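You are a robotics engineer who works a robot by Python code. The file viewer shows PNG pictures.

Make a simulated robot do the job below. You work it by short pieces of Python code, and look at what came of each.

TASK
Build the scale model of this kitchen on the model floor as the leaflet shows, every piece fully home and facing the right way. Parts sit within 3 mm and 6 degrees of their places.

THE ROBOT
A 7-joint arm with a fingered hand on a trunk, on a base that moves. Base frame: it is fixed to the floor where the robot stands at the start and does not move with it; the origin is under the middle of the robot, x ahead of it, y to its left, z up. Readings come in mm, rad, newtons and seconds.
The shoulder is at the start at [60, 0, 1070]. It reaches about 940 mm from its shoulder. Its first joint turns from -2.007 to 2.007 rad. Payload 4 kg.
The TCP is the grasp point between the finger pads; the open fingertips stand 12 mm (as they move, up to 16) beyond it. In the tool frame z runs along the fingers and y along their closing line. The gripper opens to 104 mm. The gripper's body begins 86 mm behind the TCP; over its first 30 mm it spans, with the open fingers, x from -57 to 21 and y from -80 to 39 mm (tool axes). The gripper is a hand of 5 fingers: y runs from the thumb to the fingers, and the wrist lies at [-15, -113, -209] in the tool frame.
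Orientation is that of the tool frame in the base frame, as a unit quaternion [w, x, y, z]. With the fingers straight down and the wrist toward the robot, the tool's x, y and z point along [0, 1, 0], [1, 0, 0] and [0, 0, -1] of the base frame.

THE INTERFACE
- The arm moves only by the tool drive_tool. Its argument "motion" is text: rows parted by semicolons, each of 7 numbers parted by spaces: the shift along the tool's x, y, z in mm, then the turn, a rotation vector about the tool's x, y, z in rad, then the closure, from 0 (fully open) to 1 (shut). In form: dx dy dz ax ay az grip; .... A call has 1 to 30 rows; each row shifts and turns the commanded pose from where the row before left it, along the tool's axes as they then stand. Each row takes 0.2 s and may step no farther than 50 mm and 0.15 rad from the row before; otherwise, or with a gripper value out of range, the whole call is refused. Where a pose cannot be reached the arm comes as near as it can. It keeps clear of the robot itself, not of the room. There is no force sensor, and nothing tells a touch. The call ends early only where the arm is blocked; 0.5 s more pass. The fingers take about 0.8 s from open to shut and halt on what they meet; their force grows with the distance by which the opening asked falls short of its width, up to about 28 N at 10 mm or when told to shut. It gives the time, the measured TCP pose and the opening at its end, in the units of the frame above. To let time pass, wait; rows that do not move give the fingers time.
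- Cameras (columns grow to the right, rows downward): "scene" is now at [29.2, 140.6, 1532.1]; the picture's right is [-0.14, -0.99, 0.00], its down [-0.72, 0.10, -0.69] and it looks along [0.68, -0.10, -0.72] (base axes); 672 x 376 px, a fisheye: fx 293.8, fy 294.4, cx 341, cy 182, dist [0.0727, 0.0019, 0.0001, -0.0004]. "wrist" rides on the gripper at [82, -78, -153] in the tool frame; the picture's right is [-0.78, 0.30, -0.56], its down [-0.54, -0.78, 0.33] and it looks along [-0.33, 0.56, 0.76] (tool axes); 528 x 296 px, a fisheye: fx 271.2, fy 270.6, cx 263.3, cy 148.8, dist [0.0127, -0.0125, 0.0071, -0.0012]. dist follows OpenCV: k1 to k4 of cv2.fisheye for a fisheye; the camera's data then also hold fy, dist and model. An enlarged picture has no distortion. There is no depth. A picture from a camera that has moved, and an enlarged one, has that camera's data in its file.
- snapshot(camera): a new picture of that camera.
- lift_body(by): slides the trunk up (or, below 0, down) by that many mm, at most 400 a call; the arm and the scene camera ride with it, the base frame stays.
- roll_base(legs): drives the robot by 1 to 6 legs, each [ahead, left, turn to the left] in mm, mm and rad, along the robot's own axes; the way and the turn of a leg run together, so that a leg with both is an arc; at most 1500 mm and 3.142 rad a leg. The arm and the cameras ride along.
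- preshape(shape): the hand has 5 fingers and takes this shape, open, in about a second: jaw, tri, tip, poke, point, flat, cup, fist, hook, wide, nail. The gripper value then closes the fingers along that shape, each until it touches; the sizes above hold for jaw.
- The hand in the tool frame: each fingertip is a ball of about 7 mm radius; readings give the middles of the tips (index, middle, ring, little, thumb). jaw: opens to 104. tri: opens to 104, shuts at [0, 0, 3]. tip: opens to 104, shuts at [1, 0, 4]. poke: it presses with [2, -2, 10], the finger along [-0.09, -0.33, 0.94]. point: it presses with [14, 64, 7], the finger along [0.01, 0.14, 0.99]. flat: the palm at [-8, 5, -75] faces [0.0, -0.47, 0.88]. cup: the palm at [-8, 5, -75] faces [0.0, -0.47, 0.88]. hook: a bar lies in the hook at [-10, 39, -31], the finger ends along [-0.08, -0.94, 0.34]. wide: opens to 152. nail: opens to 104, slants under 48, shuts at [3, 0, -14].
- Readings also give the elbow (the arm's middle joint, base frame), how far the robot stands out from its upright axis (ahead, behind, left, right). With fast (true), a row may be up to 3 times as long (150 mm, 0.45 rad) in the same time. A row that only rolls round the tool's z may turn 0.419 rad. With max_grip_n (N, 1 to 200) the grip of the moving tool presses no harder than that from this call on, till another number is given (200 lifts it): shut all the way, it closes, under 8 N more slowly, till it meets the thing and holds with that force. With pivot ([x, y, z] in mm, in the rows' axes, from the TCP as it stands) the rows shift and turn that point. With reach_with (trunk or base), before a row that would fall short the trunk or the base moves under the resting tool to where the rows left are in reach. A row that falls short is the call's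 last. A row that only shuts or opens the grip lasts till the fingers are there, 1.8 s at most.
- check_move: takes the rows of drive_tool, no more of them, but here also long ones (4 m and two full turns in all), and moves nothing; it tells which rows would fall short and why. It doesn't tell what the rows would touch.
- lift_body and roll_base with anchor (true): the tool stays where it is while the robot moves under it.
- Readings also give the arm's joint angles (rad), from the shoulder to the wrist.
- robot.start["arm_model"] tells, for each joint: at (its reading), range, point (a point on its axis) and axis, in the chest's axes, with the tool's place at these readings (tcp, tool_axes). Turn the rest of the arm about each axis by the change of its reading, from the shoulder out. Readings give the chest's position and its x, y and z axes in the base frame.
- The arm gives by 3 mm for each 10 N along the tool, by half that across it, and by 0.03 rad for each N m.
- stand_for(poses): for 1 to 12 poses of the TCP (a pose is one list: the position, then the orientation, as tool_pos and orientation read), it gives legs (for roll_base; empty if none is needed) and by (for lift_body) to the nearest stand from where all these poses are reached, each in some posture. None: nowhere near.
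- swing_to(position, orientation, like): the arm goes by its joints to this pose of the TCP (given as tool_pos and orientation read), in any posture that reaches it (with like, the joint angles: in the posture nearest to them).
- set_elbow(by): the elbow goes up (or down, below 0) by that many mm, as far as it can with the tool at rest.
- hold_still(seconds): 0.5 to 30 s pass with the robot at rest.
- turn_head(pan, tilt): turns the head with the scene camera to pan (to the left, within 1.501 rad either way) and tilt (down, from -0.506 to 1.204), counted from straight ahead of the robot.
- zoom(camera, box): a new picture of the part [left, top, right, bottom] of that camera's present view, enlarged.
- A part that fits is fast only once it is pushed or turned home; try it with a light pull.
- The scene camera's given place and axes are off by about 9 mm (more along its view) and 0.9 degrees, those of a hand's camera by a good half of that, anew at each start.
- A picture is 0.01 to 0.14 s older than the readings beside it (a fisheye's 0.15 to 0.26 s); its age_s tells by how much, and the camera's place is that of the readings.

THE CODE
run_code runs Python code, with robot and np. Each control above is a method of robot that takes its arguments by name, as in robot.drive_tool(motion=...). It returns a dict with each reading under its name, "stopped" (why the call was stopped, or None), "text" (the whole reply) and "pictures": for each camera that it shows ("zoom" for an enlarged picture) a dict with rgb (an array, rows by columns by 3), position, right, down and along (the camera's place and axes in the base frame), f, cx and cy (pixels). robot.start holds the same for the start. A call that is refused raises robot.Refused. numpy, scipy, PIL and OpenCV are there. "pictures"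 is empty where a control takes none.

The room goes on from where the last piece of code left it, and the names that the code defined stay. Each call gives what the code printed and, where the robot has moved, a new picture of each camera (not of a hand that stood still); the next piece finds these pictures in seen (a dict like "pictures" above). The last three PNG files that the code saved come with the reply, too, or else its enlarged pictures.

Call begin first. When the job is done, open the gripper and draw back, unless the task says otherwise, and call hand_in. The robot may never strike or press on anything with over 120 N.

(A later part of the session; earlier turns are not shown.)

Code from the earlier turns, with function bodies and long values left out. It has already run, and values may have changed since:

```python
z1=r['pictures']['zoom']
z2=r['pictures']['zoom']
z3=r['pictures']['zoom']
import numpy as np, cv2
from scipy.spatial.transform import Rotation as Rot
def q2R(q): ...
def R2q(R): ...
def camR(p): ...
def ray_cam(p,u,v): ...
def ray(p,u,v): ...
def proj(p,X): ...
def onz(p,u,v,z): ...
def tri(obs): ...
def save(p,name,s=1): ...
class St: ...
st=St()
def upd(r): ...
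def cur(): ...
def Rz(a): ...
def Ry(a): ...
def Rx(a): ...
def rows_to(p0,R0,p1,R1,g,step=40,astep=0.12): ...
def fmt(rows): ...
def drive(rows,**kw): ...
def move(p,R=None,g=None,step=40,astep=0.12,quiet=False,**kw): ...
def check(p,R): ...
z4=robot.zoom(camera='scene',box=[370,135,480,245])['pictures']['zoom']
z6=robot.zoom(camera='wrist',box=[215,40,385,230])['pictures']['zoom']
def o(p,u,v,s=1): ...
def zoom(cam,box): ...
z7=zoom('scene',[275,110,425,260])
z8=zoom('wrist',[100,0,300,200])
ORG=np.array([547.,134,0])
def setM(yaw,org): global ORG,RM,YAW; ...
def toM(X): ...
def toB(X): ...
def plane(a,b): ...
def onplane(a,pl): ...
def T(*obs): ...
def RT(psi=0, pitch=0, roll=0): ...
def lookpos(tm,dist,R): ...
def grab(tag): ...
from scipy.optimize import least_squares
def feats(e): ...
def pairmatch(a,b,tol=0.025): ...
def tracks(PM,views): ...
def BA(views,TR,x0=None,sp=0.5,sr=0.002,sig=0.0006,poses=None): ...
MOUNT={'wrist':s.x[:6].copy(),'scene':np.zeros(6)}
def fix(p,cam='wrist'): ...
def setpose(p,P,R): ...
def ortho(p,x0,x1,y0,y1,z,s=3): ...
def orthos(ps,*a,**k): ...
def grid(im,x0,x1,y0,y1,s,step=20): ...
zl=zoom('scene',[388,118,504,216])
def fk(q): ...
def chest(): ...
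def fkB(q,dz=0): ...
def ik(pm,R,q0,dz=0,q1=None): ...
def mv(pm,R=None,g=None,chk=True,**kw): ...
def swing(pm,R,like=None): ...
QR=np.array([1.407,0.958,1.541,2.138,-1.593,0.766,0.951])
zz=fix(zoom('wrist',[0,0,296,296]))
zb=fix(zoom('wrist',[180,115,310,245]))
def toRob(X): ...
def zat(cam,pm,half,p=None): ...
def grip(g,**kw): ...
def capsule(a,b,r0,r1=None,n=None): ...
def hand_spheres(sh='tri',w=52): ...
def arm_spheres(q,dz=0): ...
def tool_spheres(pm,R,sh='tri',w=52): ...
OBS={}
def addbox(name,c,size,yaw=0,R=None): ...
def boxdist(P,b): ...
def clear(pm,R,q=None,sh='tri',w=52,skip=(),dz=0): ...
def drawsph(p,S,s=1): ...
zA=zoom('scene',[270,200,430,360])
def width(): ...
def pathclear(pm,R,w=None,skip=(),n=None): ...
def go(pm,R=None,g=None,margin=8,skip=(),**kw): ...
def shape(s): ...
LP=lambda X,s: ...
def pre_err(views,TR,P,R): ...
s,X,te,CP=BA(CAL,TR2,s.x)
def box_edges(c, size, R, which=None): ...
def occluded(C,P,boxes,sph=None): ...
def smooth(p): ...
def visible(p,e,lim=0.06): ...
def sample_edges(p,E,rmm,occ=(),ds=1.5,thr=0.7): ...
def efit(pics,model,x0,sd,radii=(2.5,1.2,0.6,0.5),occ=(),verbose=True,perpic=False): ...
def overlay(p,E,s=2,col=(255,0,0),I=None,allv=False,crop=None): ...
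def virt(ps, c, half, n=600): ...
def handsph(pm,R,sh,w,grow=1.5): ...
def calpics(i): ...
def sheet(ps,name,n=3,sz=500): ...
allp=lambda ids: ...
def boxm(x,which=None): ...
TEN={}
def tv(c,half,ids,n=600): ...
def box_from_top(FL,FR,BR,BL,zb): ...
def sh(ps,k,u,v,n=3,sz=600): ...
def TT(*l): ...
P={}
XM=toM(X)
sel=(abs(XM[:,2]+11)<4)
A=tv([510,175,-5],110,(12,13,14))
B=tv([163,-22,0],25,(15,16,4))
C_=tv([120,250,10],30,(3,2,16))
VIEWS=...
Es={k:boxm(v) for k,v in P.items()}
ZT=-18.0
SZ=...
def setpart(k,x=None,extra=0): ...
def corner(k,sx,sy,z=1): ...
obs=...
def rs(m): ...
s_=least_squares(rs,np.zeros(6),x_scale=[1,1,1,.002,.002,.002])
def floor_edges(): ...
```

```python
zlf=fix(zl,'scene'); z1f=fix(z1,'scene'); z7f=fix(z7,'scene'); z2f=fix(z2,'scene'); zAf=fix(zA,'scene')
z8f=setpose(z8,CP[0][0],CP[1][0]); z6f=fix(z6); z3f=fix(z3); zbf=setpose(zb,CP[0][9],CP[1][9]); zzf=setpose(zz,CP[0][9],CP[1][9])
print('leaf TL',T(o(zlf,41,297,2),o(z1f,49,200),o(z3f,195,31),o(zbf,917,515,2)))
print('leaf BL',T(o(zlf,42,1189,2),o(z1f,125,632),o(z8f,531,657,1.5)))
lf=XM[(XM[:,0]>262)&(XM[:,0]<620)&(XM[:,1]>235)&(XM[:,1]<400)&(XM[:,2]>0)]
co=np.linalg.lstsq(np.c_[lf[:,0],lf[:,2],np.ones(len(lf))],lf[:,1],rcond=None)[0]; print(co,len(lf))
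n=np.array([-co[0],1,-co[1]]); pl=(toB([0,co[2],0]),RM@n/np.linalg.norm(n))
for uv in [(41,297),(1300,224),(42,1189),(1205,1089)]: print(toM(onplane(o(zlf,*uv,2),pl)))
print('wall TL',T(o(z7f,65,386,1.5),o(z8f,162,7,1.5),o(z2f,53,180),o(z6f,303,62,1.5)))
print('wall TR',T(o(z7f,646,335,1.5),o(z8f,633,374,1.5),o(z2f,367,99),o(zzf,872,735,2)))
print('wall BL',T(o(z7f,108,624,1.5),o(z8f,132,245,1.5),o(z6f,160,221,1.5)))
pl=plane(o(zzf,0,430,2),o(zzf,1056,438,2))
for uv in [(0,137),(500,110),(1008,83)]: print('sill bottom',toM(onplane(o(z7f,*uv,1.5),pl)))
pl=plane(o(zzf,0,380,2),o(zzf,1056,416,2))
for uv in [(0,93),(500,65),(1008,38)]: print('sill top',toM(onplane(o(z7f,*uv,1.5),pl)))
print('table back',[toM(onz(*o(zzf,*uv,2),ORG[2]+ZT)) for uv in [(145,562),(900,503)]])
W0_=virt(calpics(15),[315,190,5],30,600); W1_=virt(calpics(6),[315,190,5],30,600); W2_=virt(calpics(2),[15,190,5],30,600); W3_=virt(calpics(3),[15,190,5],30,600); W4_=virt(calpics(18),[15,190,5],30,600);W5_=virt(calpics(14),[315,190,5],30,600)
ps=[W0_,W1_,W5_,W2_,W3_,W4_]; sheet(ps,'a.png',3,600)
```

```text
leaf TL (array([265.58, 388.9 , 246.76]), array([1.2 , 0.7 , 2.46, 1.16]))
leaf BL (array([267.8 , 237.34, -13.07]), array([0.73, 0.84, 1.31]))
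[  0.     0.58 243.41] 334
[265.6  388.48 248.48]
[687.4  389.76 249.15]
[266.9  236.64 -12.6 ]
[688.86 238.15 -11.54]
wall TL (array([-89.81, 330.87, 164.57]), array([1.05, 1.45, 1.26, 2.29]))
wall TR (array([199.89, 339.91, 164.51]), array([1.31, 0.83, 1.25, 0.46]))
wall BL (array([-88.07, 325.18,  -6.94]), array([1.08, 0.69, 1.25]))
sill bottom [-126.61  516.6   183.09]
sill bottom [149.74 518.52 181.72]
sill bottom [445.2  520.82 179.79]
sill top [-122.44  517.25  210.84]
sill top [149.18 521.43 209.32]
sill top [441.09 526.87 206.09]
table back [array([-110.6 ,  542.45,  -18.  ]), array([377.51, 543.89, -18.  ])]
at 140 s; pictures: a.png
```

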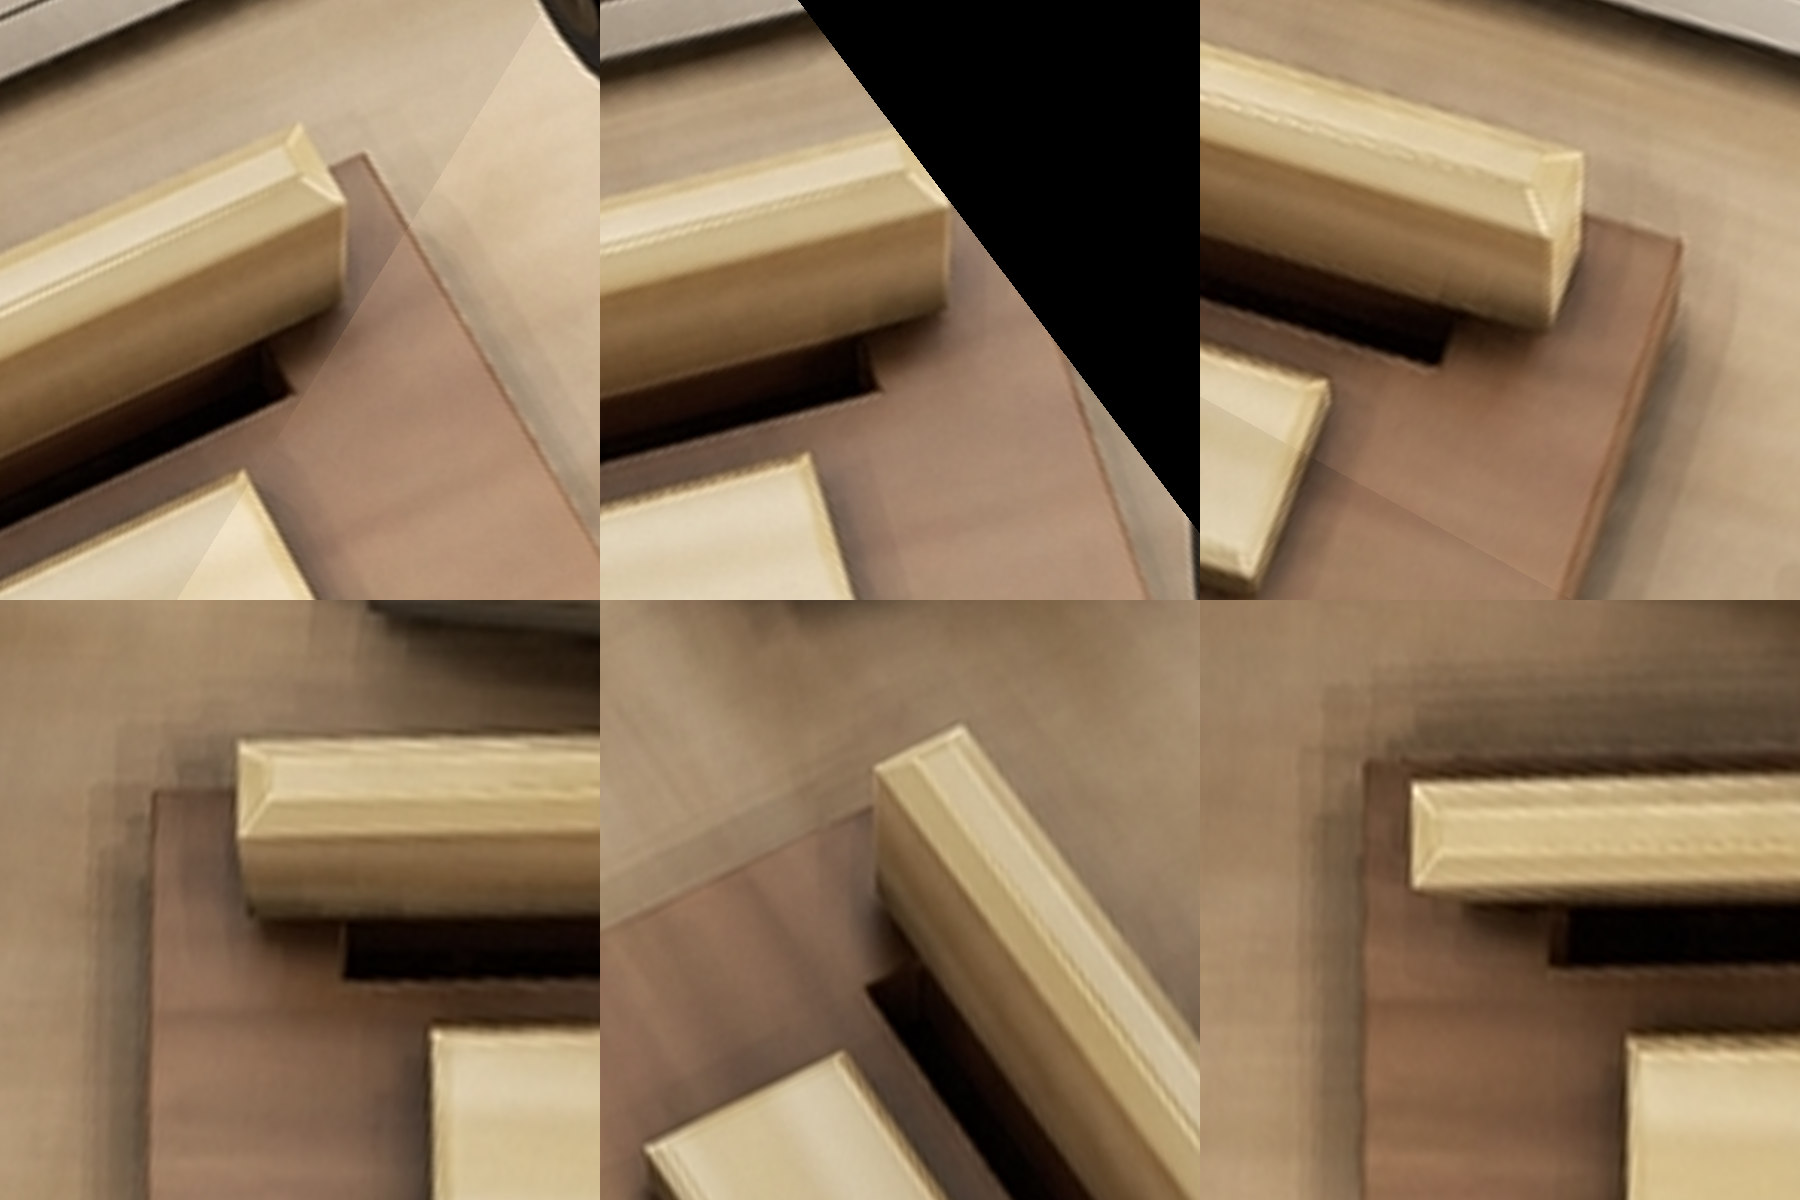

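```python
def Z(a,z): return toM(onz(*a,ORG[2]+z))
print('slot R front',Z(sh(ps,0,298,395),0),Z(sh(ps,1,882,392),0),Z(sh(ps,2,1441,366),0),'back',Z(sh(ps,0,270,338),0),Z(sh(ps,1,865,335),0))
print('slot L front',Z(sh(ps,3,342,980),0),Z(sh(ps,4,865,986),0),Z(sh(ps,5,1548,967),0),'back',Z(sh(ps,3,343,925),0))
print('rail',TT((0,346,205),(1,950,206),(2,1549,236)),TT((0,300,122),(2,1584,152)),TT((0,300,176),(1,906,168),(2,1526,187)),TT((3,240,836),(4,875,768),(5,1413,889)),TT((3,238,741),(4,962,723),(5,1412,783)))
lb=np.array([266,234,-16]); lt=np.array([266,389,248.5]); ang=np.degrees(np.arctan2(lt[1]-lb[1],lt[2]-lb[2]))
addbox('leaflet',(lb+lt)/2+[211,1.7,-1],[423,5,np.linalg.norm(lt-lb)],R=Rx(-ang))
addbox('sill',[270,616,196],[2400,200,34]); addbox('roomwall',[270,655,-100],[2400,200,560])
addbox('wall',[55.5,335.5,73],[290,6,183],R=Rz(1.8)@Rx(-1.9)); addbox('holder',[55,333,-3],[252,85,30],1.8); addbox('rail',[165,193.5,12],[310,10,24])
addbox('stoolA',[118,252,2],[28,24,40],55); addbox('stoolB',[215,378,2],[28,24,40],-45); addbox('stoolC',[535,-18,2],[28,24,40],-45); addbox('cactus',[163,-27,-3],[22,18,30])
for k in ('draw','oven','door'):
    x=P[k]; pm=np.r_[x[:2],ZT+x[6]-8]; q,e=ik(pm,RT(x[3]),QR); print(k,pm,x[3],q,round(e,3),clear(pm,RT(x[3]),q,'tri',52,skip=(k,))[:4])
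```

```text
slot R front [311.15 182.75   0.  ] [311.14 182.96   0.  ] [310.96 183.42   0.  ] back [311.5  189.69   0.  ] [311.26 189.63   0.  ]
slot L front [ 19.11 183.25   0.  ] [ 19.35 183.46   0.  ] [ 18.98 183.47   0.  ] back [ 19.23 189.2    0.  ]
rail [319.95 189.94  21.48] [320.25 200.28  20.72] [316.63 193.16  24.55] [  9.81 190.12  20.89] [  9.58 200.24  21.02]
draw [220.67 255.92  25.7 ] -86.29167990376571 [ 0.46  1.45  1.06  1.18 -1.77  1.55  2.27] 0.0 [(-3.3, 'fing', 'leaflet'), (-2.8, 'cam', 'wall'), (25.8, 'palm', 'leaflet'), (32.5, 'fing', 'table')]
oven [-65.85 142.57  25.7 ] 97.46532837161874 [ 0.53  1.67  1.4   1.42 -1.11  0.96 -0.98] 0.0 [(17.2, 'fing', 'wiring'), (31.8, 'curl', 'door'), (32.5, 'fing', 'table'), (33.0, 'thumb', 'floor')]
door [-57.09 235.11  25.7 ] 82.1279381561677 [ 0.44  1.7   1.46  1.14 -1.15  0.95 -0.88] 0.0 [(-3.7, 'wrist', 'pantry'), (10.7, 'palm', 'pantry'), (22.7, 'thumb', 'pantry'), (25.5, 'fing', 'wiring')]
at 140 s; pictures: none, as the robot has not moved
```

```python
for k,rolls in (('draw',(10,15,20,25)),('door',(-10,-15,-20))):
    x=P[k]
    for ro in rolls:
        R=RT(x[3],0,ro); pm=np.r_[x[:2],ZT+x[6]-8]; q,e=ik(pm,R,QR); print(k,ro,q,round(e,3),clear(pm,R,q,'tri',48,skip=(k,))[:3])
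go([150,80,300],RT(0)); 
q,e=ik((150,80,300),RT(0),QR); r=swing((150,80,300),RT(0),q)
p0,R0=toB([150,80,300]),RT(0)
for i in range(6):
    d=np.array([[10,0,0],[0,10,0],[0,0,10],[-10,0,0],[0,-10,0],[0,0,-10]][i],float)
    r=drive([list(d)+[0,0,0,st.grip]]); p0=p0+R0@d
    print((cur()[0]-p0)@RM,np.degrees(Rot.from_matrix(RM.T@cur()[1]@R0.T@RM).as_rotvec()))
```

```text
draw 10 [ 0.53  1.42  1.05  1.34 -1.88  1.46  2.48] 0.0 [(-0.2, 'fing', 'leaflet'), (21.1, 'cam', 'wall'), (25.4, 'curl', 'rail')]
draw 15 [ 0.55  1.41  1.03  1.42 -1.93  1.41  2.59] 0.0 [(0.5, 'fing', 'leaflet'), (20.6, 'curl', 'rail'), (30.3, 'fing', 'table')]
draw 20 [ 0.56  1.37  0.97  1.48 -1.97  1.34  2.72] 0.0 [(1.1, 'fing', 'leaflet'), (15.9, 'curl', 'rail'), (29.7, 'fing', 'table')]
draw 25 [ 0.57  1.37  0.96  1.54 -2.06  1.32  2.83] 0.0 [(1.6, 'fing', 'leaflet'), (11.1, 'curl', 'rail'), (29.1, 'fing', 'table')]
door -10 [ 0.5   1.69  1.44  1.31 -1.35  0.8  -0.78] 0.0 [(1.7, 'wrist', 'pantry'), (13.2, 'palm', 'pantry'), (25.6, 'fing', 'wiring')]
door -15 [ 0.52  1.66  1.38  1.38 -1.43  0.69 -0.72] 0.0 [(8.0, 'wrist', 'pantry'), (15.1, 'palm', 'pantry'), (24.9, 'fing', 'wiring')]
door -20 [ 0.54  1.64  1.34  1.45 -1.56  0.61 -0.63] 0.0 [(15.8, 'wrist', 'pantry'), (19.8, 'palm', 'pantry'), (24.1, 'fing', 'wiring')]
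at M [149.79  76.09 301.63] err [-0.21 -3.91  1.63] rot err [ 0.32 -0.04  0.08] w 51.0 q [-1.29  0.73 -1.81  2.1  -1.85 -0.91  2.12]
swung [150.68  79.89 300.13] [ 1.39  0.77  1.8   2.09 -1.3   0.92  0.97] [ 391.63 -287.12  588.43]
[ 1.26  1.42 -0.07] [-0.11 -0.23 -0.08]
[ 2.1   0.19 -0.67] [-0.09 -0.07 -0.08]
[-0.18  0.58  0.23] [-0.09 -0.07 -0.08]
[-0.55  0.65  0.23] [-0.11 -0.23 -0.08]
[-0.61  2.09  0.63] [-0.02 -0.16 -0.08]
[ 0.43 -0.25 -0.57] [-0.11 -0.23 -0.08]
at 154 s; pictures: scene, wrist
```

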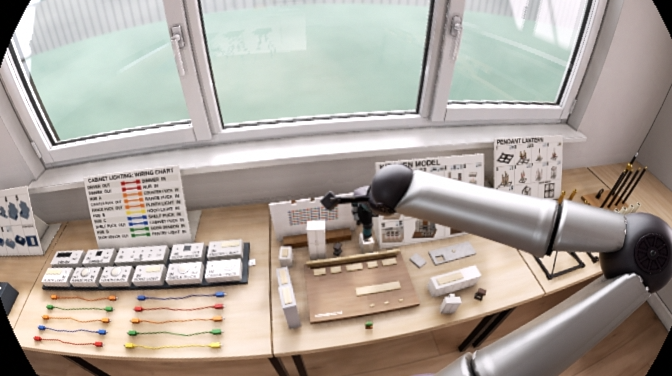

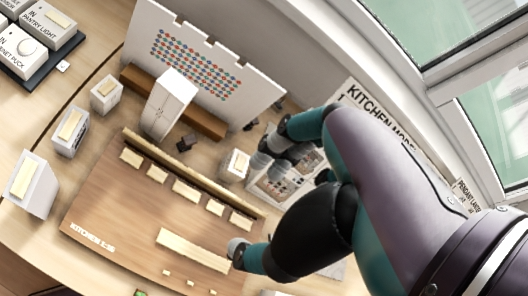

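```python
src5=r'''
def resync(): st.cmd=cur()
def move(p,R=None,g=None,step=40,astep=0.12,quiet=True,**kw):
    p0,R0=st.cmd
    if R is None: R=R0
    if g is None: g=st.grip
    st.grip=g
    r=drive(rows_to(p0,R0,p,R,g,step,astep),**kw)
    st.cmd=(np.array(p,float),R)
    if r.get('stopped') or np.linalg.norm(cur()[0]-p)>12 or 'fell short' in r['text'] or 'falls short' in r['text']:
        print('!!',r['text']); resync(); raise RuntimeError('move did not arrive')
    return r
def cmdM(): return toM(st.cmd[0])
def mv(pm,R=None,g=None,chk=True,quiet=False,**kw):
    if R is None: R=st.cmd[1]
    if chk:
        t=robot.check_move(motion=fmt(rows_to(*st.cmd,toB(pm),R,st.grip,step=100,astep=0.3)))['text']
        if not t.startswith('every row'): raise RuntimeError('not moved: '+t)
    r=move(toB(pm),R,g,**kw); p1,R1=cur()
    if not quiet: print('at',toM(p1).round(1),'err',(toM(p1)-np.array(pm,float)).round(1),'rot',np.degrees(Rot.from_matrix(RM.T@R1@R.T@RM).as_rotvec()).round(1),'w',r['gripper_width'],'q',np.array(r['joint angles']))
    return r
def go(pm,R=None,g=None,margin=8,skip=(),**kw):
    R=st.cmd[1] if R is None else R
    c=pathclear(pm,R,skip=skip,w=None if g is None else max(width(),104*(1-g)))
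    if c[0][0]<margin: raise RuntimeError('too close: %s'%c)
    return mv(pm,R,g,**kw)
def rel(d,**kw): return mv(cmdM()+np.array(d,float),**kw)
def swing(pm,R,like=None):
    kw={} if like is None else dict(like=[float(x) for x in like])
    r=upd(robot.swing_to(position=[float(x) for x in toB(pm)],orientation=R2q(R),**kw)); st.cmd=(toB(pm),R)
    print('swung',toM(cur()[0]),np.array(r['joint angles']),toM(r['elbow'])); return r
def gw(w): return float(np.clip(1-w/104,0,1))
def still(t=0.5): return upd(robot.hold_still(seconds=t))
def wpics(c=None,half=50,wide=True):
    f=robot.snapshot(camera='wrist')['pictures']['wrist']; ps=[]
    if wide: ps=[fix(zoom('wrist',b)) for b in ([10,5,160,155],[10,141,160,291],[140,5,290,155],[140,141,290,291],[250,75,400,225])]
    if c is not None:
        for cc in np.atleast_2d(c): ps.append(zat('wrist',cc,half,f))
    sph=handsph(toM(cur()[0]),cur()[1],st.sh,width(),2)
    for p in ps: p['sph']=sph
    return ps
def spics(c,half=56):
    f=robot.snapshot(camera='scene')['pictures']['scene']
    ps=[zat('scene',cc,half,f) for cc in np.atleast_2d(c)]
    S=tool_spheres(toM(cur()[0]),cur()[1],st.sh,width()); S.update(arm_spheres(st.r['joint angles'])); sph=np.vstack([np.array(v) for v in S.values()]); sph[:,3]+=1.5
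    for p in ps: p['sph']=sph
    return ps
def xf(E,R,t,c): return [(R@(e[0]-c)+c+t,R@(e[1]-c)+c+t,R@e[2],R@e[3],e[4]) for e in E]
PLACED=[]; COVERED=set()
def static_edges():
    E=box_edges([165,100,-18],[330,200,18],np.eye(3),['tF','tL','tR'])
    for k,v in TEN.items():
        if k not in COVERED: E+=boxm(v,['t'])
    for k in PLACED: E+=part_edges(k,pose6(k))
    return E
def occs(skip=(),extra=()): return [b for k,b in OBS.items() if k not in skip and (k in P or k in('rail','wall','leaflet'))]+list(extra)
def register(ps,occ,sp=0.7,sr=0.08,radii=(1.5,0.8,0.5),E=None):
    E0=static_edges() if E is None else E; C=toM(ps[0]['position'])
    x=efit(ps,lambda x:xf(E0,Rot.from_rotvec(np.radians(x[3:])).as_matrix(),x[:3],C),np.zeros(6),[sp/3]*3+[sr/3]*3,radii=radii,occ=occ,verbose=False)
    r=efit.s.fun[:-6]*0.15; Rm=Rot.from_rotvec(np.radians(x[3:])).as_matrix()
    print('reg',x,'n',len(r),'med %.2f'%(np.median(abs(r)) if len(r) else -1))
    Cn=Rm.T@(-x[:3])+C
    return [setpose(p,toB(Cn),RM@Rm.T@RM.T@camR(p)) for p in ps]
def R6(x): return Rz(x[5])@Ry(x[4])@Rx(x[3])
def pose6(k): return np.r_[P[k][:3],0,0,P[k][3]]
EXTRA={}
def part_edges(k,x):
    R=R6(x)
    if k in EXTRA: return EXTRA[k](x[:3],R)
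    return box_edges(x[:3],SZ[k],R)
def part_box(k,x):
    R=R6(x); s=np.array(SZ[k],float); return (x[:3]+R@[0,0,s[2]/2],s/2,R)
def fitpart(k,ps,x0,sd=(2,2,2,2,2,2),radii=(2.5,1.2,0.6,0.5),skip=()):
    return efit(ps,lambda x:part_edges(k,x),x0,sd,radii=radii,occ=occs(skip=(k,)+tuple(skip)))
def show(ps,c,half,E=(),E2=(),n=700):
    v=virt(ps,c,half,n); I=overlay(v,E,1); return overlay(v,E2,1,(0,160,255),I)
def inhand(k,x):
    p,R=st.cmd; Rm=RM.T@R; st.hold=(k,Rm.T@(x[:3]-toM(p)),Rm.T@R6(x))
def heldpose():
    k,t,Rr=st.hold; p,R=st.cmd; Rm=RM.T@R; e=Rot.from_matrix(Rm@Rr).as_euler('ZYX',degrees=True); return np.r_[toM(p)+Rm@t,e[2],e[1],e[0]]
def toolfor(x):
    k,t,Rr=st.hold; Rm=R6(x)@Rr.T; return x[:3]-Rm@t,RM@Rm
'''
open('h5.py','w').write(src5); exec(src5)
st.cmd=(p0,R0)
x=P['oven']; Rg=RT(x[3])
go([60,100,230],RT(50))
go(np.r_[x[:2],95],Rg,g=gw(54)); still()
ps=wpics(x[:3]+[0,0,30],60)
xo=fitpart('oven',ps,pose6('oven'),(2,2,1,0,0,2))
show(ps,x[:3]+[0,0,50],80,part_edges('oven',xo)).save('a.png'); print(st.r['fingertips'])
```

```text
at [ 60.2 100.7 229.4] err [ 0.2  0.7 -0.6] rot [-0.4 -0.3  0.2] w 51.0 q [ 1.06  1.19  1.65  1.95 -1.23  0.86  0.07]
at [-67.6 143.1  94.8] err [-1.8  0.6 -0.2] rot [ 0.1 -0.1  0.1] w 53.2 q [ 0.54  1.63  1.54  1.46 -1.15  1.08 -0.89]
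fit [-65.9  143.8  -17.58   0.     0.    97.69] n 505 med|r| 0.06 mm
[[8.7, 33.5, 3.5], [-9.1, 33.2, 3.4], [-24.5, -7.1, -55.6], [-36.9, -8.3, -62.3], [-0.2, -34.1, 3.0]]
at 159 s; pictures: scene, wrist, a.png
```

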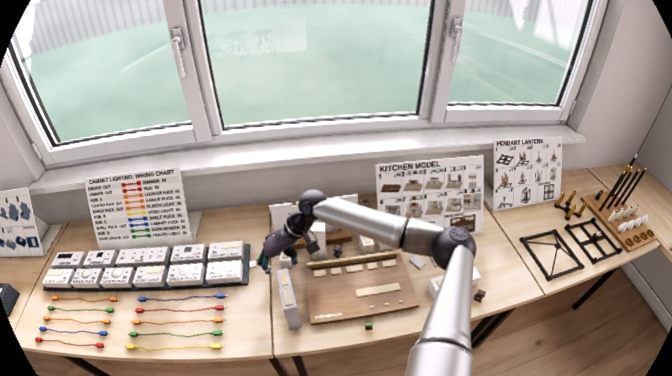

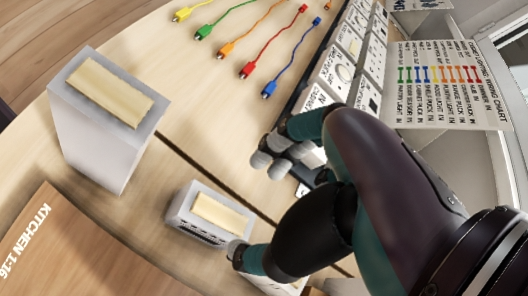

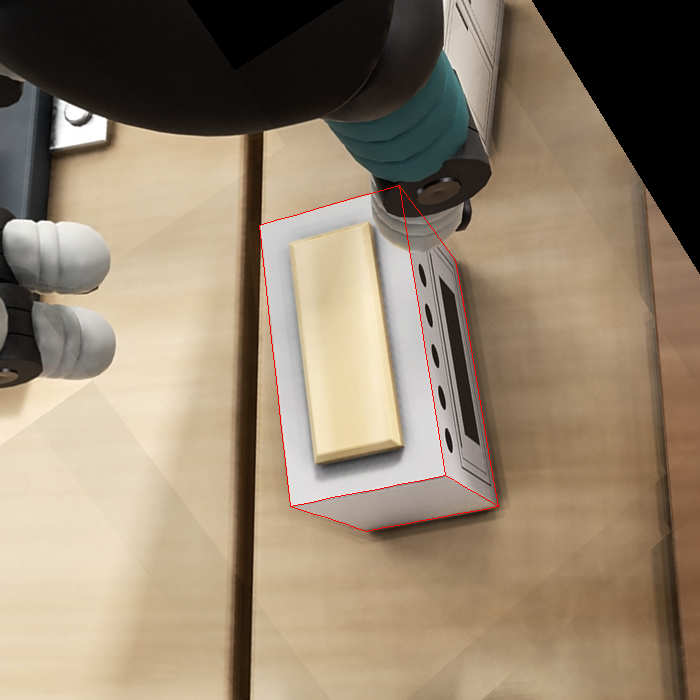

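```python
tt=efit(ps,lambda y:box_edges(np.r_[xo[:2]+y[:2],xo[2]+51.7],y[2:5],Rz(xo[5]),['t','b']),[0,0,53,20,2.5],[1,1,2,2,1],radii=(1.5,0.8,0.5))
go([-65.9,143.0,26],Rg,skip=('oven',),step=20)
r=grip(1.0,max_grip_n=15); still(); print(width(),st.r['fingertips'])
xo0=pose6('oven'); inhand('oven',xo0)
rel([0,0,12],step=6); rel([0,0,50],step=20); still(); print(width())
ps=wpics(heldpose()[:3]+[0,0,25],60)
xh=fitpart('oven',ps,heldpose())
print(heldpose())
show(ps,xh[:3]+[0,0,25],60,part_edges('oven',xh)).save('a.png')
```

```text
fit [-1.02  0.8  54.03 20.27  0.  ] n 264 med|r| 0.02 mm
!! time: 160.3
tool_pos: [675.5, 236.1, 784.6]
orientation: [0.009, -0.189, 0.982, -0.02]
gripper_width: 55.0
shape: tri
fingertips: [[8.7, 33.5, 3.5], [-9.1, 33.2, 3.4], [-24.5, -7.1, -55.6], [-36.9, -8.3, -62.3], [0.6, -37.7, 2.1]]
joint angles: [0.513, 1.669, 1.473, 1.431, -1.201, 1.033, -0.89]
elbow: [604.8, -182.7, 1037.0]
joints allow a turn about the tool's z of: [3.491, -2.269]
trunk travel left (down, up): [-650.0, 340.0]
robot x, y, heading: [209.5, -120.2, 0.286]
stands out: [629.0, 276.0, 280.0, 276.0]
chest position: [207.4, -120.7, 1070.6]
chest axes: [[0.9593, 0.2824, 0.0015], [-0.2825, 0.9593, 0.0004], [-0.0014, -0.0008, 1.0]]
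head pan, tilt: [-0.201, 0.7]
Traceback (most recent call last):
  File "code42", line 3, in <module>
    go([-65.9,143.0,26],Rg,skip=('oven',),step=20)
    ~~^^^^^^^^^^^^^^^^^^^^^^^^^^^^^^^^^^^^^^^^^^^^
RuntimeError: move did not arrive
at 160 s; pictures: scene, wrist
```

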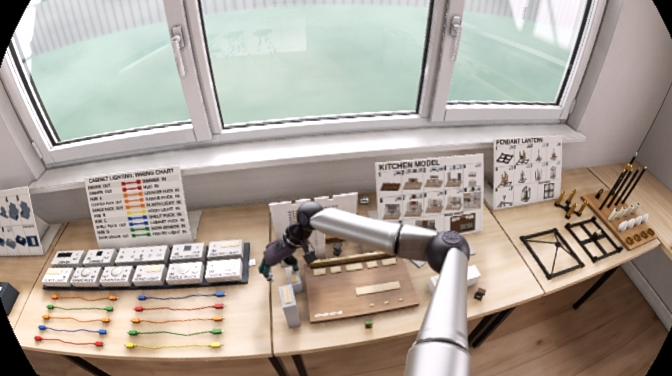

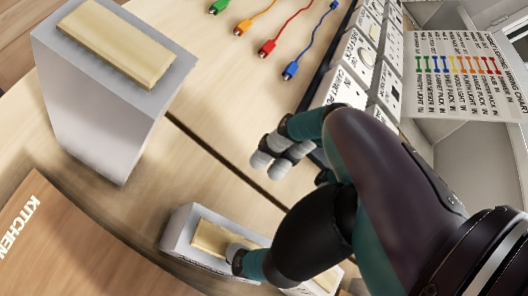

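```python
pa=wpics([-60,143,30],70,wide=False); pb=spics([-50,143,50])
st.cmd=(toB([-65.9,143.0,26]),Rg)
r=mv([-65.9,143,95],step=20); still()
pc=wpics([-60,143,30],70,wide=False); pd=spics([-50,143,50])
E=part_edges('oven',pose6('oven'))
sheet([overlay(pa[0],E,1.5),overlay(pb[0],E,1.2),overlay(pc[0],E,1.5),overlay(pd[0],E,1.2)],'a.png',2,800)
```

```text
at [-66.9 141.5  93.6] err [-1.  -1.5 -1.4] rot [ 0.   0.  -0.1] w 54.2 q [ 0.55  1.61  1.54  1.46 -1.13  1.08 -0.88]
at 162 s; pictures: scene, wrist, a.png
```

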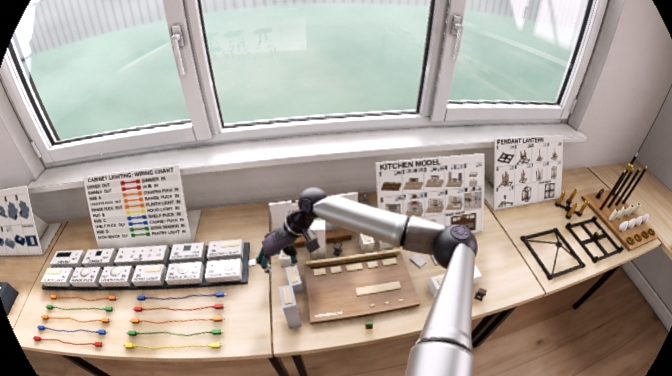

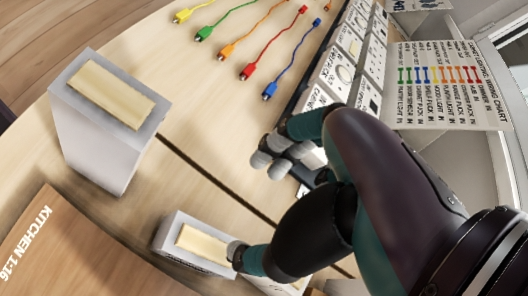

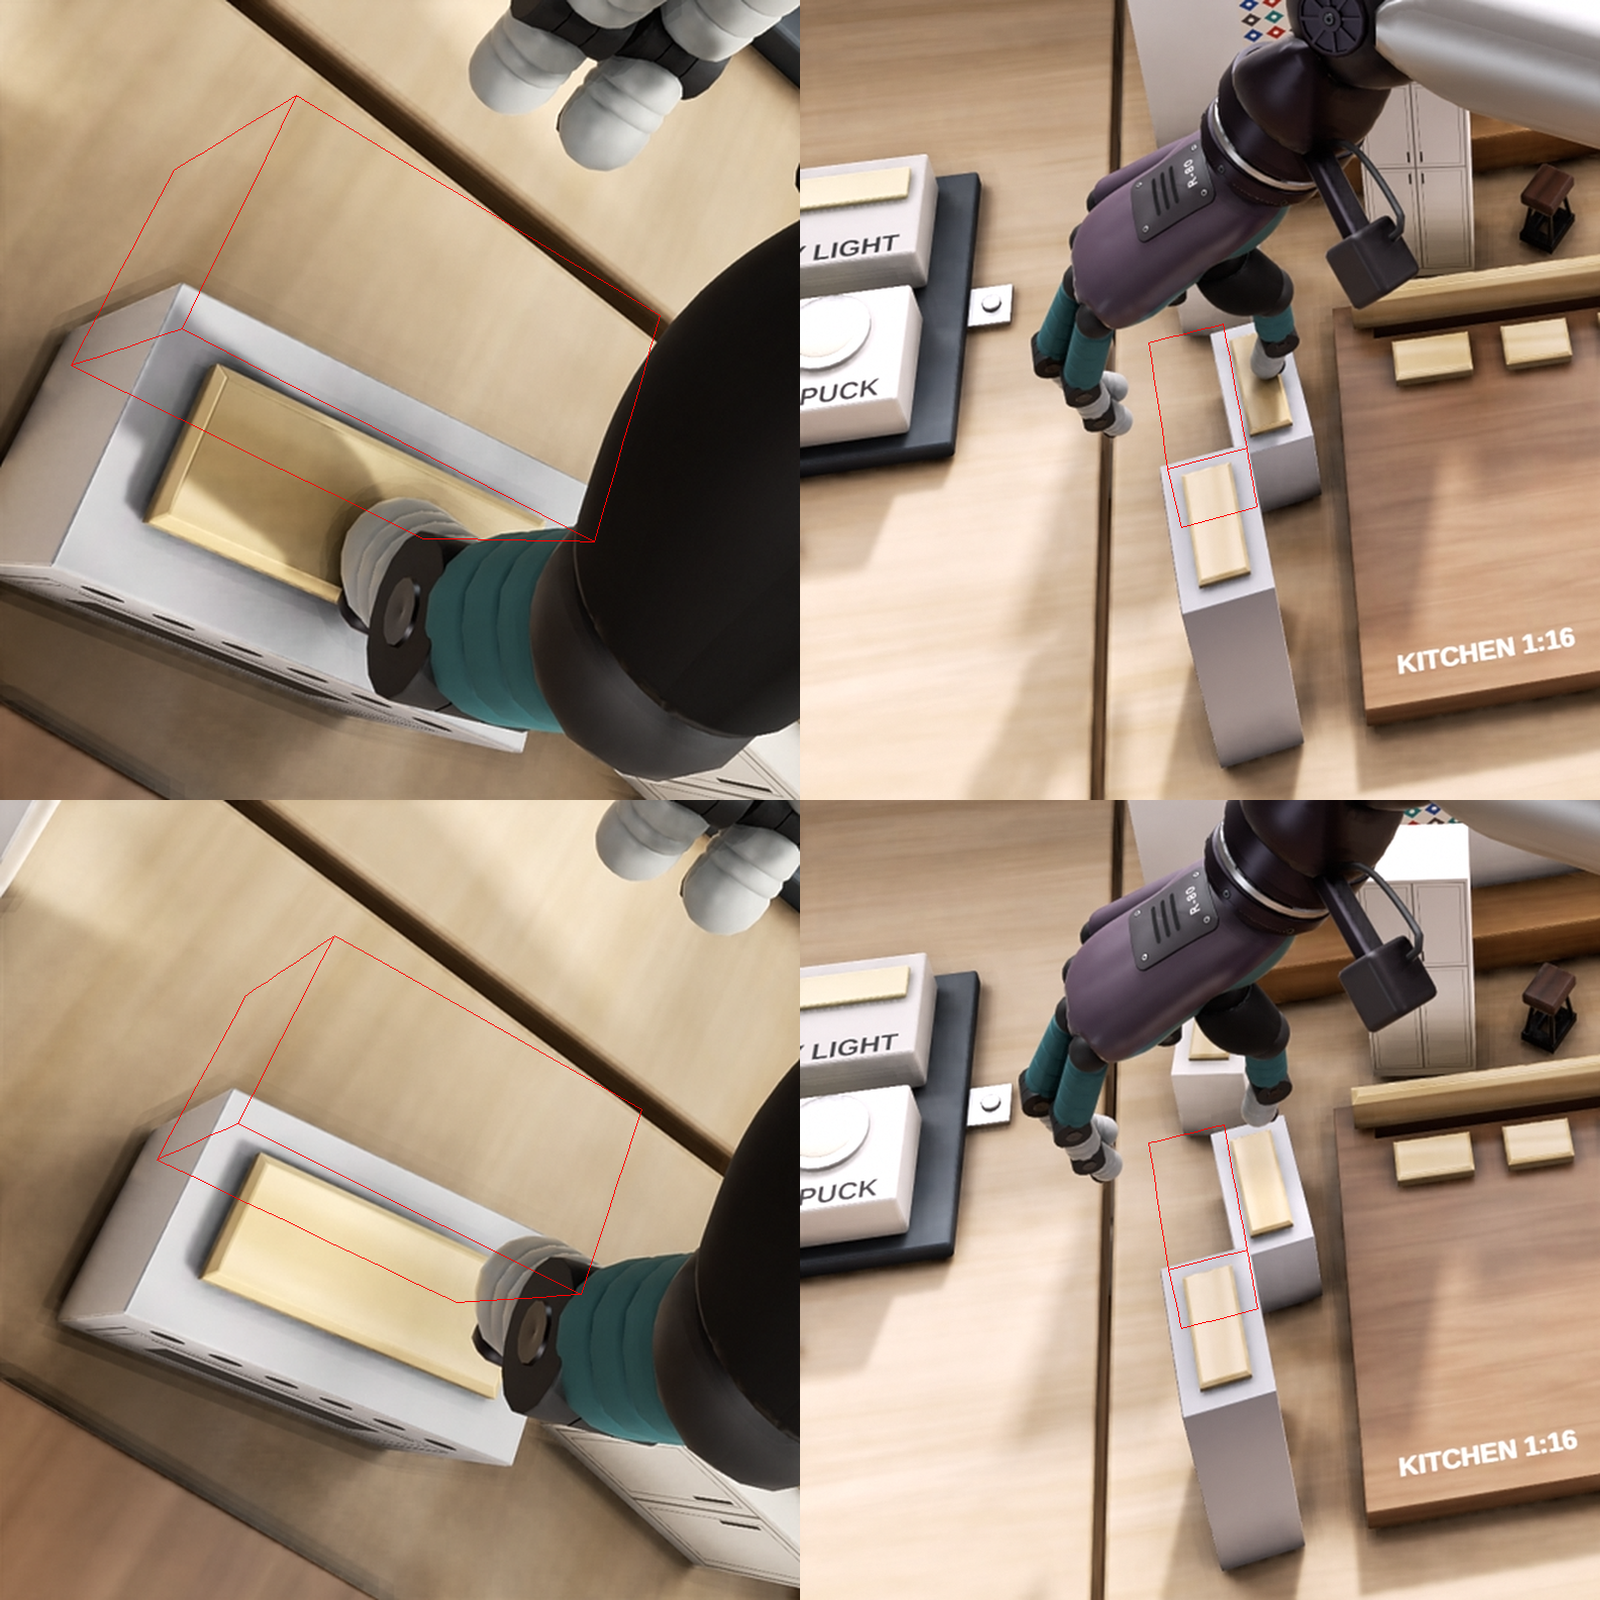

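```python
ps=wpics([-35,143,20],60)
c=[Z(o(pc[0],u,v-800,800/528),33.7) for u,v in [(137,1317),(512,1465),(233,1089)]]; print(c)
ex=c[1]-c[0]; x0=np.r_[((c[1]+c[2])/2)[:2],ZT,0,0,np.degrees(np.arctan2(ex[1],ex[0]))]; print(x0)
xo=fitpart('oven',ps,x0,(2,2,1,0,0,2)); setpart('oven',np.r_[xo[:2],ZT,xo[5],SZ['oven']])
pz=fix(zoom('scene',[260,190,500,376]),'scene')
overlay(pz,sum([boxm(v) for v in P.values()],[])+floor_edges(),2).save('a.png')
```

```text
[array([-12.65, 114.42,  33.7 ]), array([-23.16, 180.66,  33.7 ]), array([-47.53, 106.74,  33.7 ])]
[-35.34 143.7  -18.     0.     0.    99.01]
fit [-35.26 143.5  -17.82   0.     0.    98.9 ] n 540 med|r| 0.08 mm
at 162 s; pictures: a.png
```

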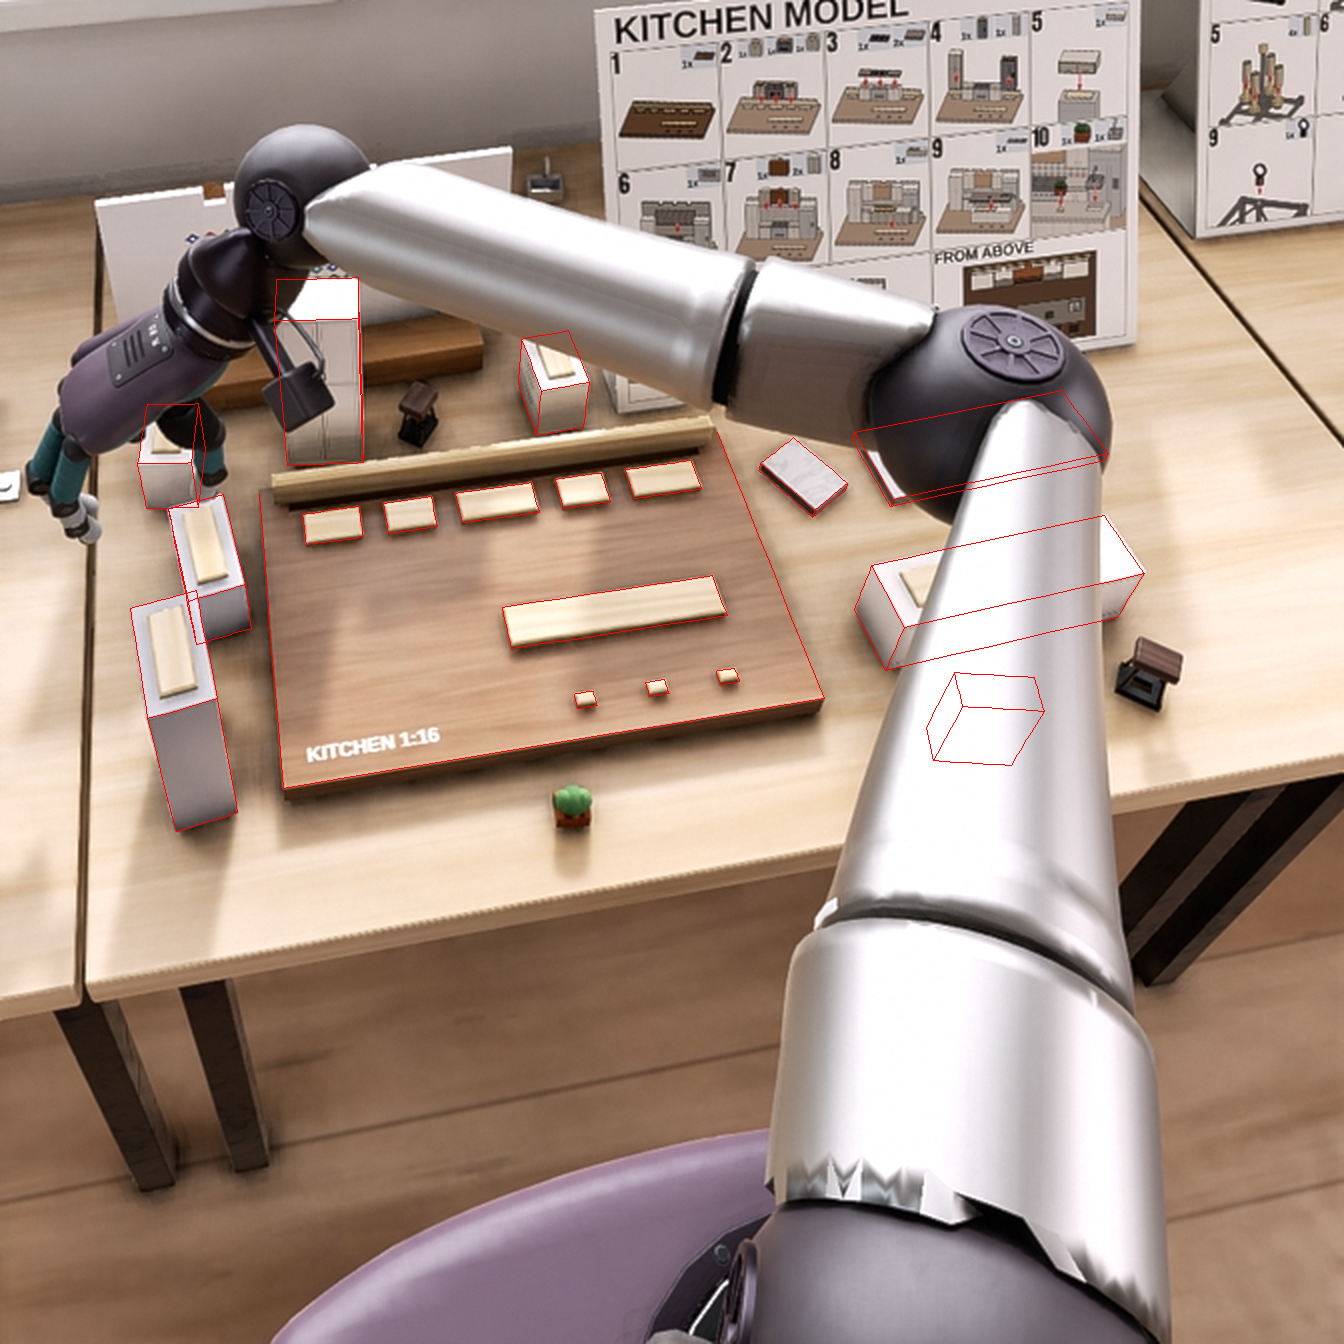

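```python
def lag(): return toM(cur()[0])-cmdM()
def descend(pm,R=None,stepmm=8,lim=4.0,**kw):
    p0=cmdM(); pm=np.array(pm,float); n=int(np.ceil(np.linalg.norm(pm-p0)/stepmm-1e-6))
    for i in range(1,n+1):
        mv(p0+(pm-p0)*i/n,R,chk=False,quiet=True,step=4,**kw); l=lag()
        if np.linalg.norm(l)>lim+1 or l[2]>lim:
            print('contact? lag',l,'at',cmdM()); mv(p0+(pm-p0)*(i-1)/n,R,chk=False,quiet=True); raise RuntimeError('guard')
    print('down at',toM(cur()[0]),'lag',lag())
def verify(k,tol=2.5,half=60):
    x=pose6(k); still(); ps=wpics(x[:3]+[0,0,SZ[k][2]*0.7],half,wide=False)
    y=fitpart(k,ps,x,(2,2,1,0,0,2)); n=len(efit.s.fun); med=np.median(abs(efit.s.fun))*0.15
    verify.I=show(ps,x[:3]+[0,0,SZ[k][2]*0.7],max(SZ[k][:2])*0.5+25,part_edges(k,y),n=600); verify.ps=ps
    if np.linalg.norm(y[:2]-x[:2])>tol or abs(y[5]-x[5])>2.5 or n<40 or med>0.16:
        verify.I.save('v.png'); raise RuntimeError('part not where expected')
    return y
x=P['oven']; Rg=RT(x[3])
go(np.r_[x[:2],54],Rg,skip=('oven',),step=20)
y=verify('oven')
descend([y[0],y[1],26])
r=grip(1.0,max_grip_n=15); still(); print(width(),st.r['fingertips'])
inhand('oven',y)
rel([0,0,12],step=6); rel([0,0,50],step=20); still(); print(width())
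ps=wpics(heldpose()[:3]+[0,0,25],60)
xh=fitpart('oven',ps,heldpose())
print(heldpose())
show(ps,xh[:3]+[0,0,25],60,part_edges('oven',xh)).save('a.png')
```

```text
at [-34.1 144.   53.9] err [ 1.1  0.5 -0.1] rot [-0.2  0.   0. ] w 54.2 q [ 0.61  1.7   1.5   1.45 -1.15  1.09 -0.99]
fit [-37.15 145.07 -18.66   0.     0.    99.22] n 225 med|r| 0.07 mm
down at [-36.58 145.28  26.13] lag [0.57 0.21 0.13]
30.4 [[9.3, 21.0, 4.0], [-8.3, 20.9, 2.9], [-24.9, -5.8, -64.7], [-35.5, -7.3, -68.7], [0.0, -23.6, 3.0]]
at [-34.9 146.5  35.9] err [ 2.2  1.4 -2.1] rot [-0.2  0.   0.1] w 30.3 q [ 0.6   1.71  1.48  1.43 -1.15  1.07 -1.01]
at [-38.2 145.2  87.5] err [-1.   0.1 -0.5] rot [-0.2  0.   0. ] w 30.3 q [ 0.6   1.64  1.54  1.46 -1.11  1.12 -0.96]
30.3
fit [-37.84 146.97  42.48  -0.27  -0.63 100.34] n 357 med|r| 0.10 mm
[-37.15 145.07  43.34   0.     0.    99.22]
at 172 s; pictures: scene, wrist, a.png
```

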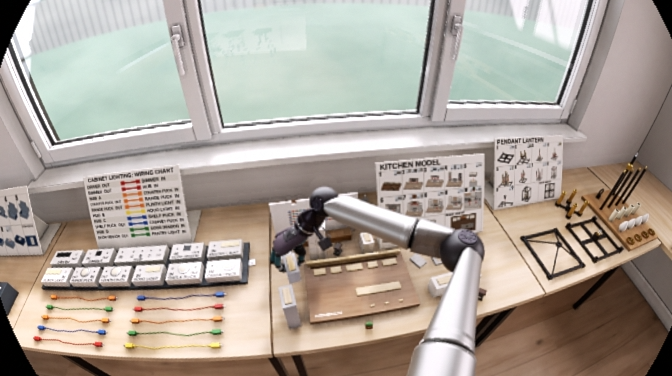

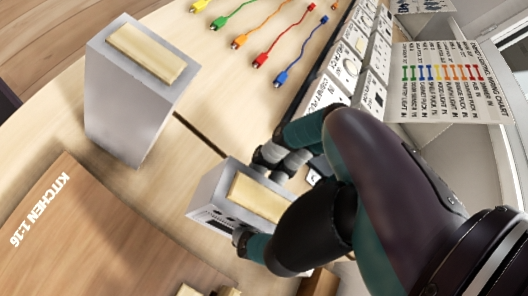

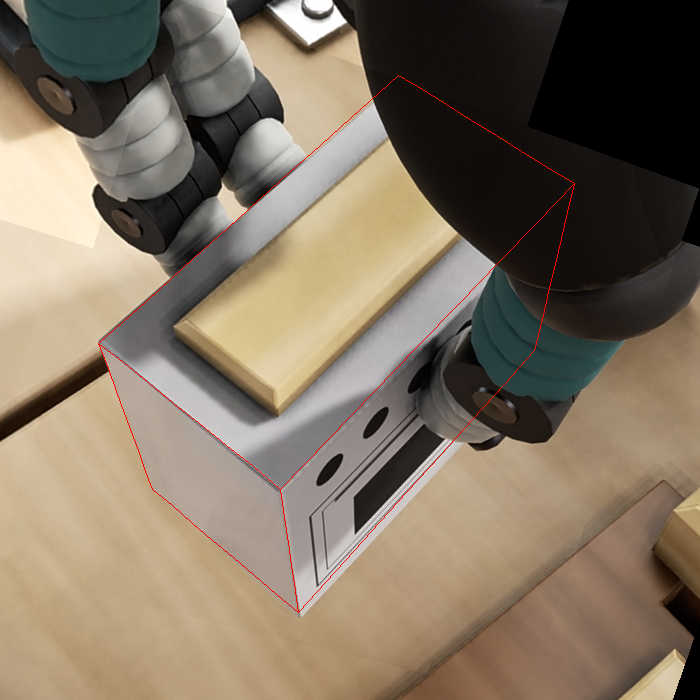

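```python
inhand('oven',xh); OBS.pop('oven')
pm,R=toolfor(np.array([70,110,50,0,0,50.])); go(pm,R)
tgt=np.array([159.9,164,0,0,0,0.])
pm,R=toolfor(tgt+[0,-10,40,0,0,0]); go(pm,R)
pm,R=toolfor(tgt+[0,0,12,0,0,0]); go(pm,R,step=15); still()
def measure(k,half=55,scene=True,sd=(2,2,2,1.5,1.5,2),radii=(2,1,0.6,0.5),cover=None,zc=None):
    x0=heldpose(); hb=part_box(k,x0); hb=(hb[0],hb[1]+1.5,hb[2]); c=x0[:3]+[0,0,SZ[k][2]/2 if zc is None else zc]
    pw=register(wpics(c,half),occs(extra=[hb])); ps=list(pw[-1:]) if max(SZ[k])<75 else list(pw)
    if scene: psn=register(spics(c,56),occs(extra=[hb]),sp=3,sr=0.2,radii=(3,1.5,0.8)); ps+=psn
    x=fitpart(k,ps,x0,sd,radii); measure.pw=pw; measure.ps=psn if scene else None; measure.x=x
    E=part_edges(k,x); hf=max(SZ[k])*0.5+22
    ims=[show(pw,c,hf,E,static_edges(),800)]
    if scene: ims.append(show(psn,c,hf,E,static_edges(),800))
    sheet(ims,'a.png',2,800); return x
x=measure('oven'); print(heldpose())
```

```text
at [ 68.6 108.1  94.8] err [-0.8 -0.4 -0.7] rot [-0.  -0.   0.2] w 29.8 q [ 1.02  1.39  1.35  1.98 -1.59  0.65  0.17]
at [160.  151.4  86.3] err [ 1.6 -2.   0.8] rot [ 0.   0.2 -0.1] w 30.0 q [ 1.04  1.38  1.32  2.   -2.15  0.97  1.29]
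at [158.2 161.9  57.3] err [-0.2 -1.5 -0.2] rot [-0.1  0.1 -0.1] w 30.0 q [ 1.    1.43  1.27  1.96 -2.22  0.95  1.31]
reg [-0.04  0.51  0.87 -0.    0.01  0.07] n 339 med 0.06
reg [-0.21  0.89  0.64 -0.07 -0.05  0.03] n 466 med 0.17
fit [157.33 159.92  15.26  -0.66   0.04  -1.69] n 378 med|r| 0.08 mm
[159.9 164.   12.    0.    0.    0. ]
at 178 s; pictures: scene, wrist, a.png
```

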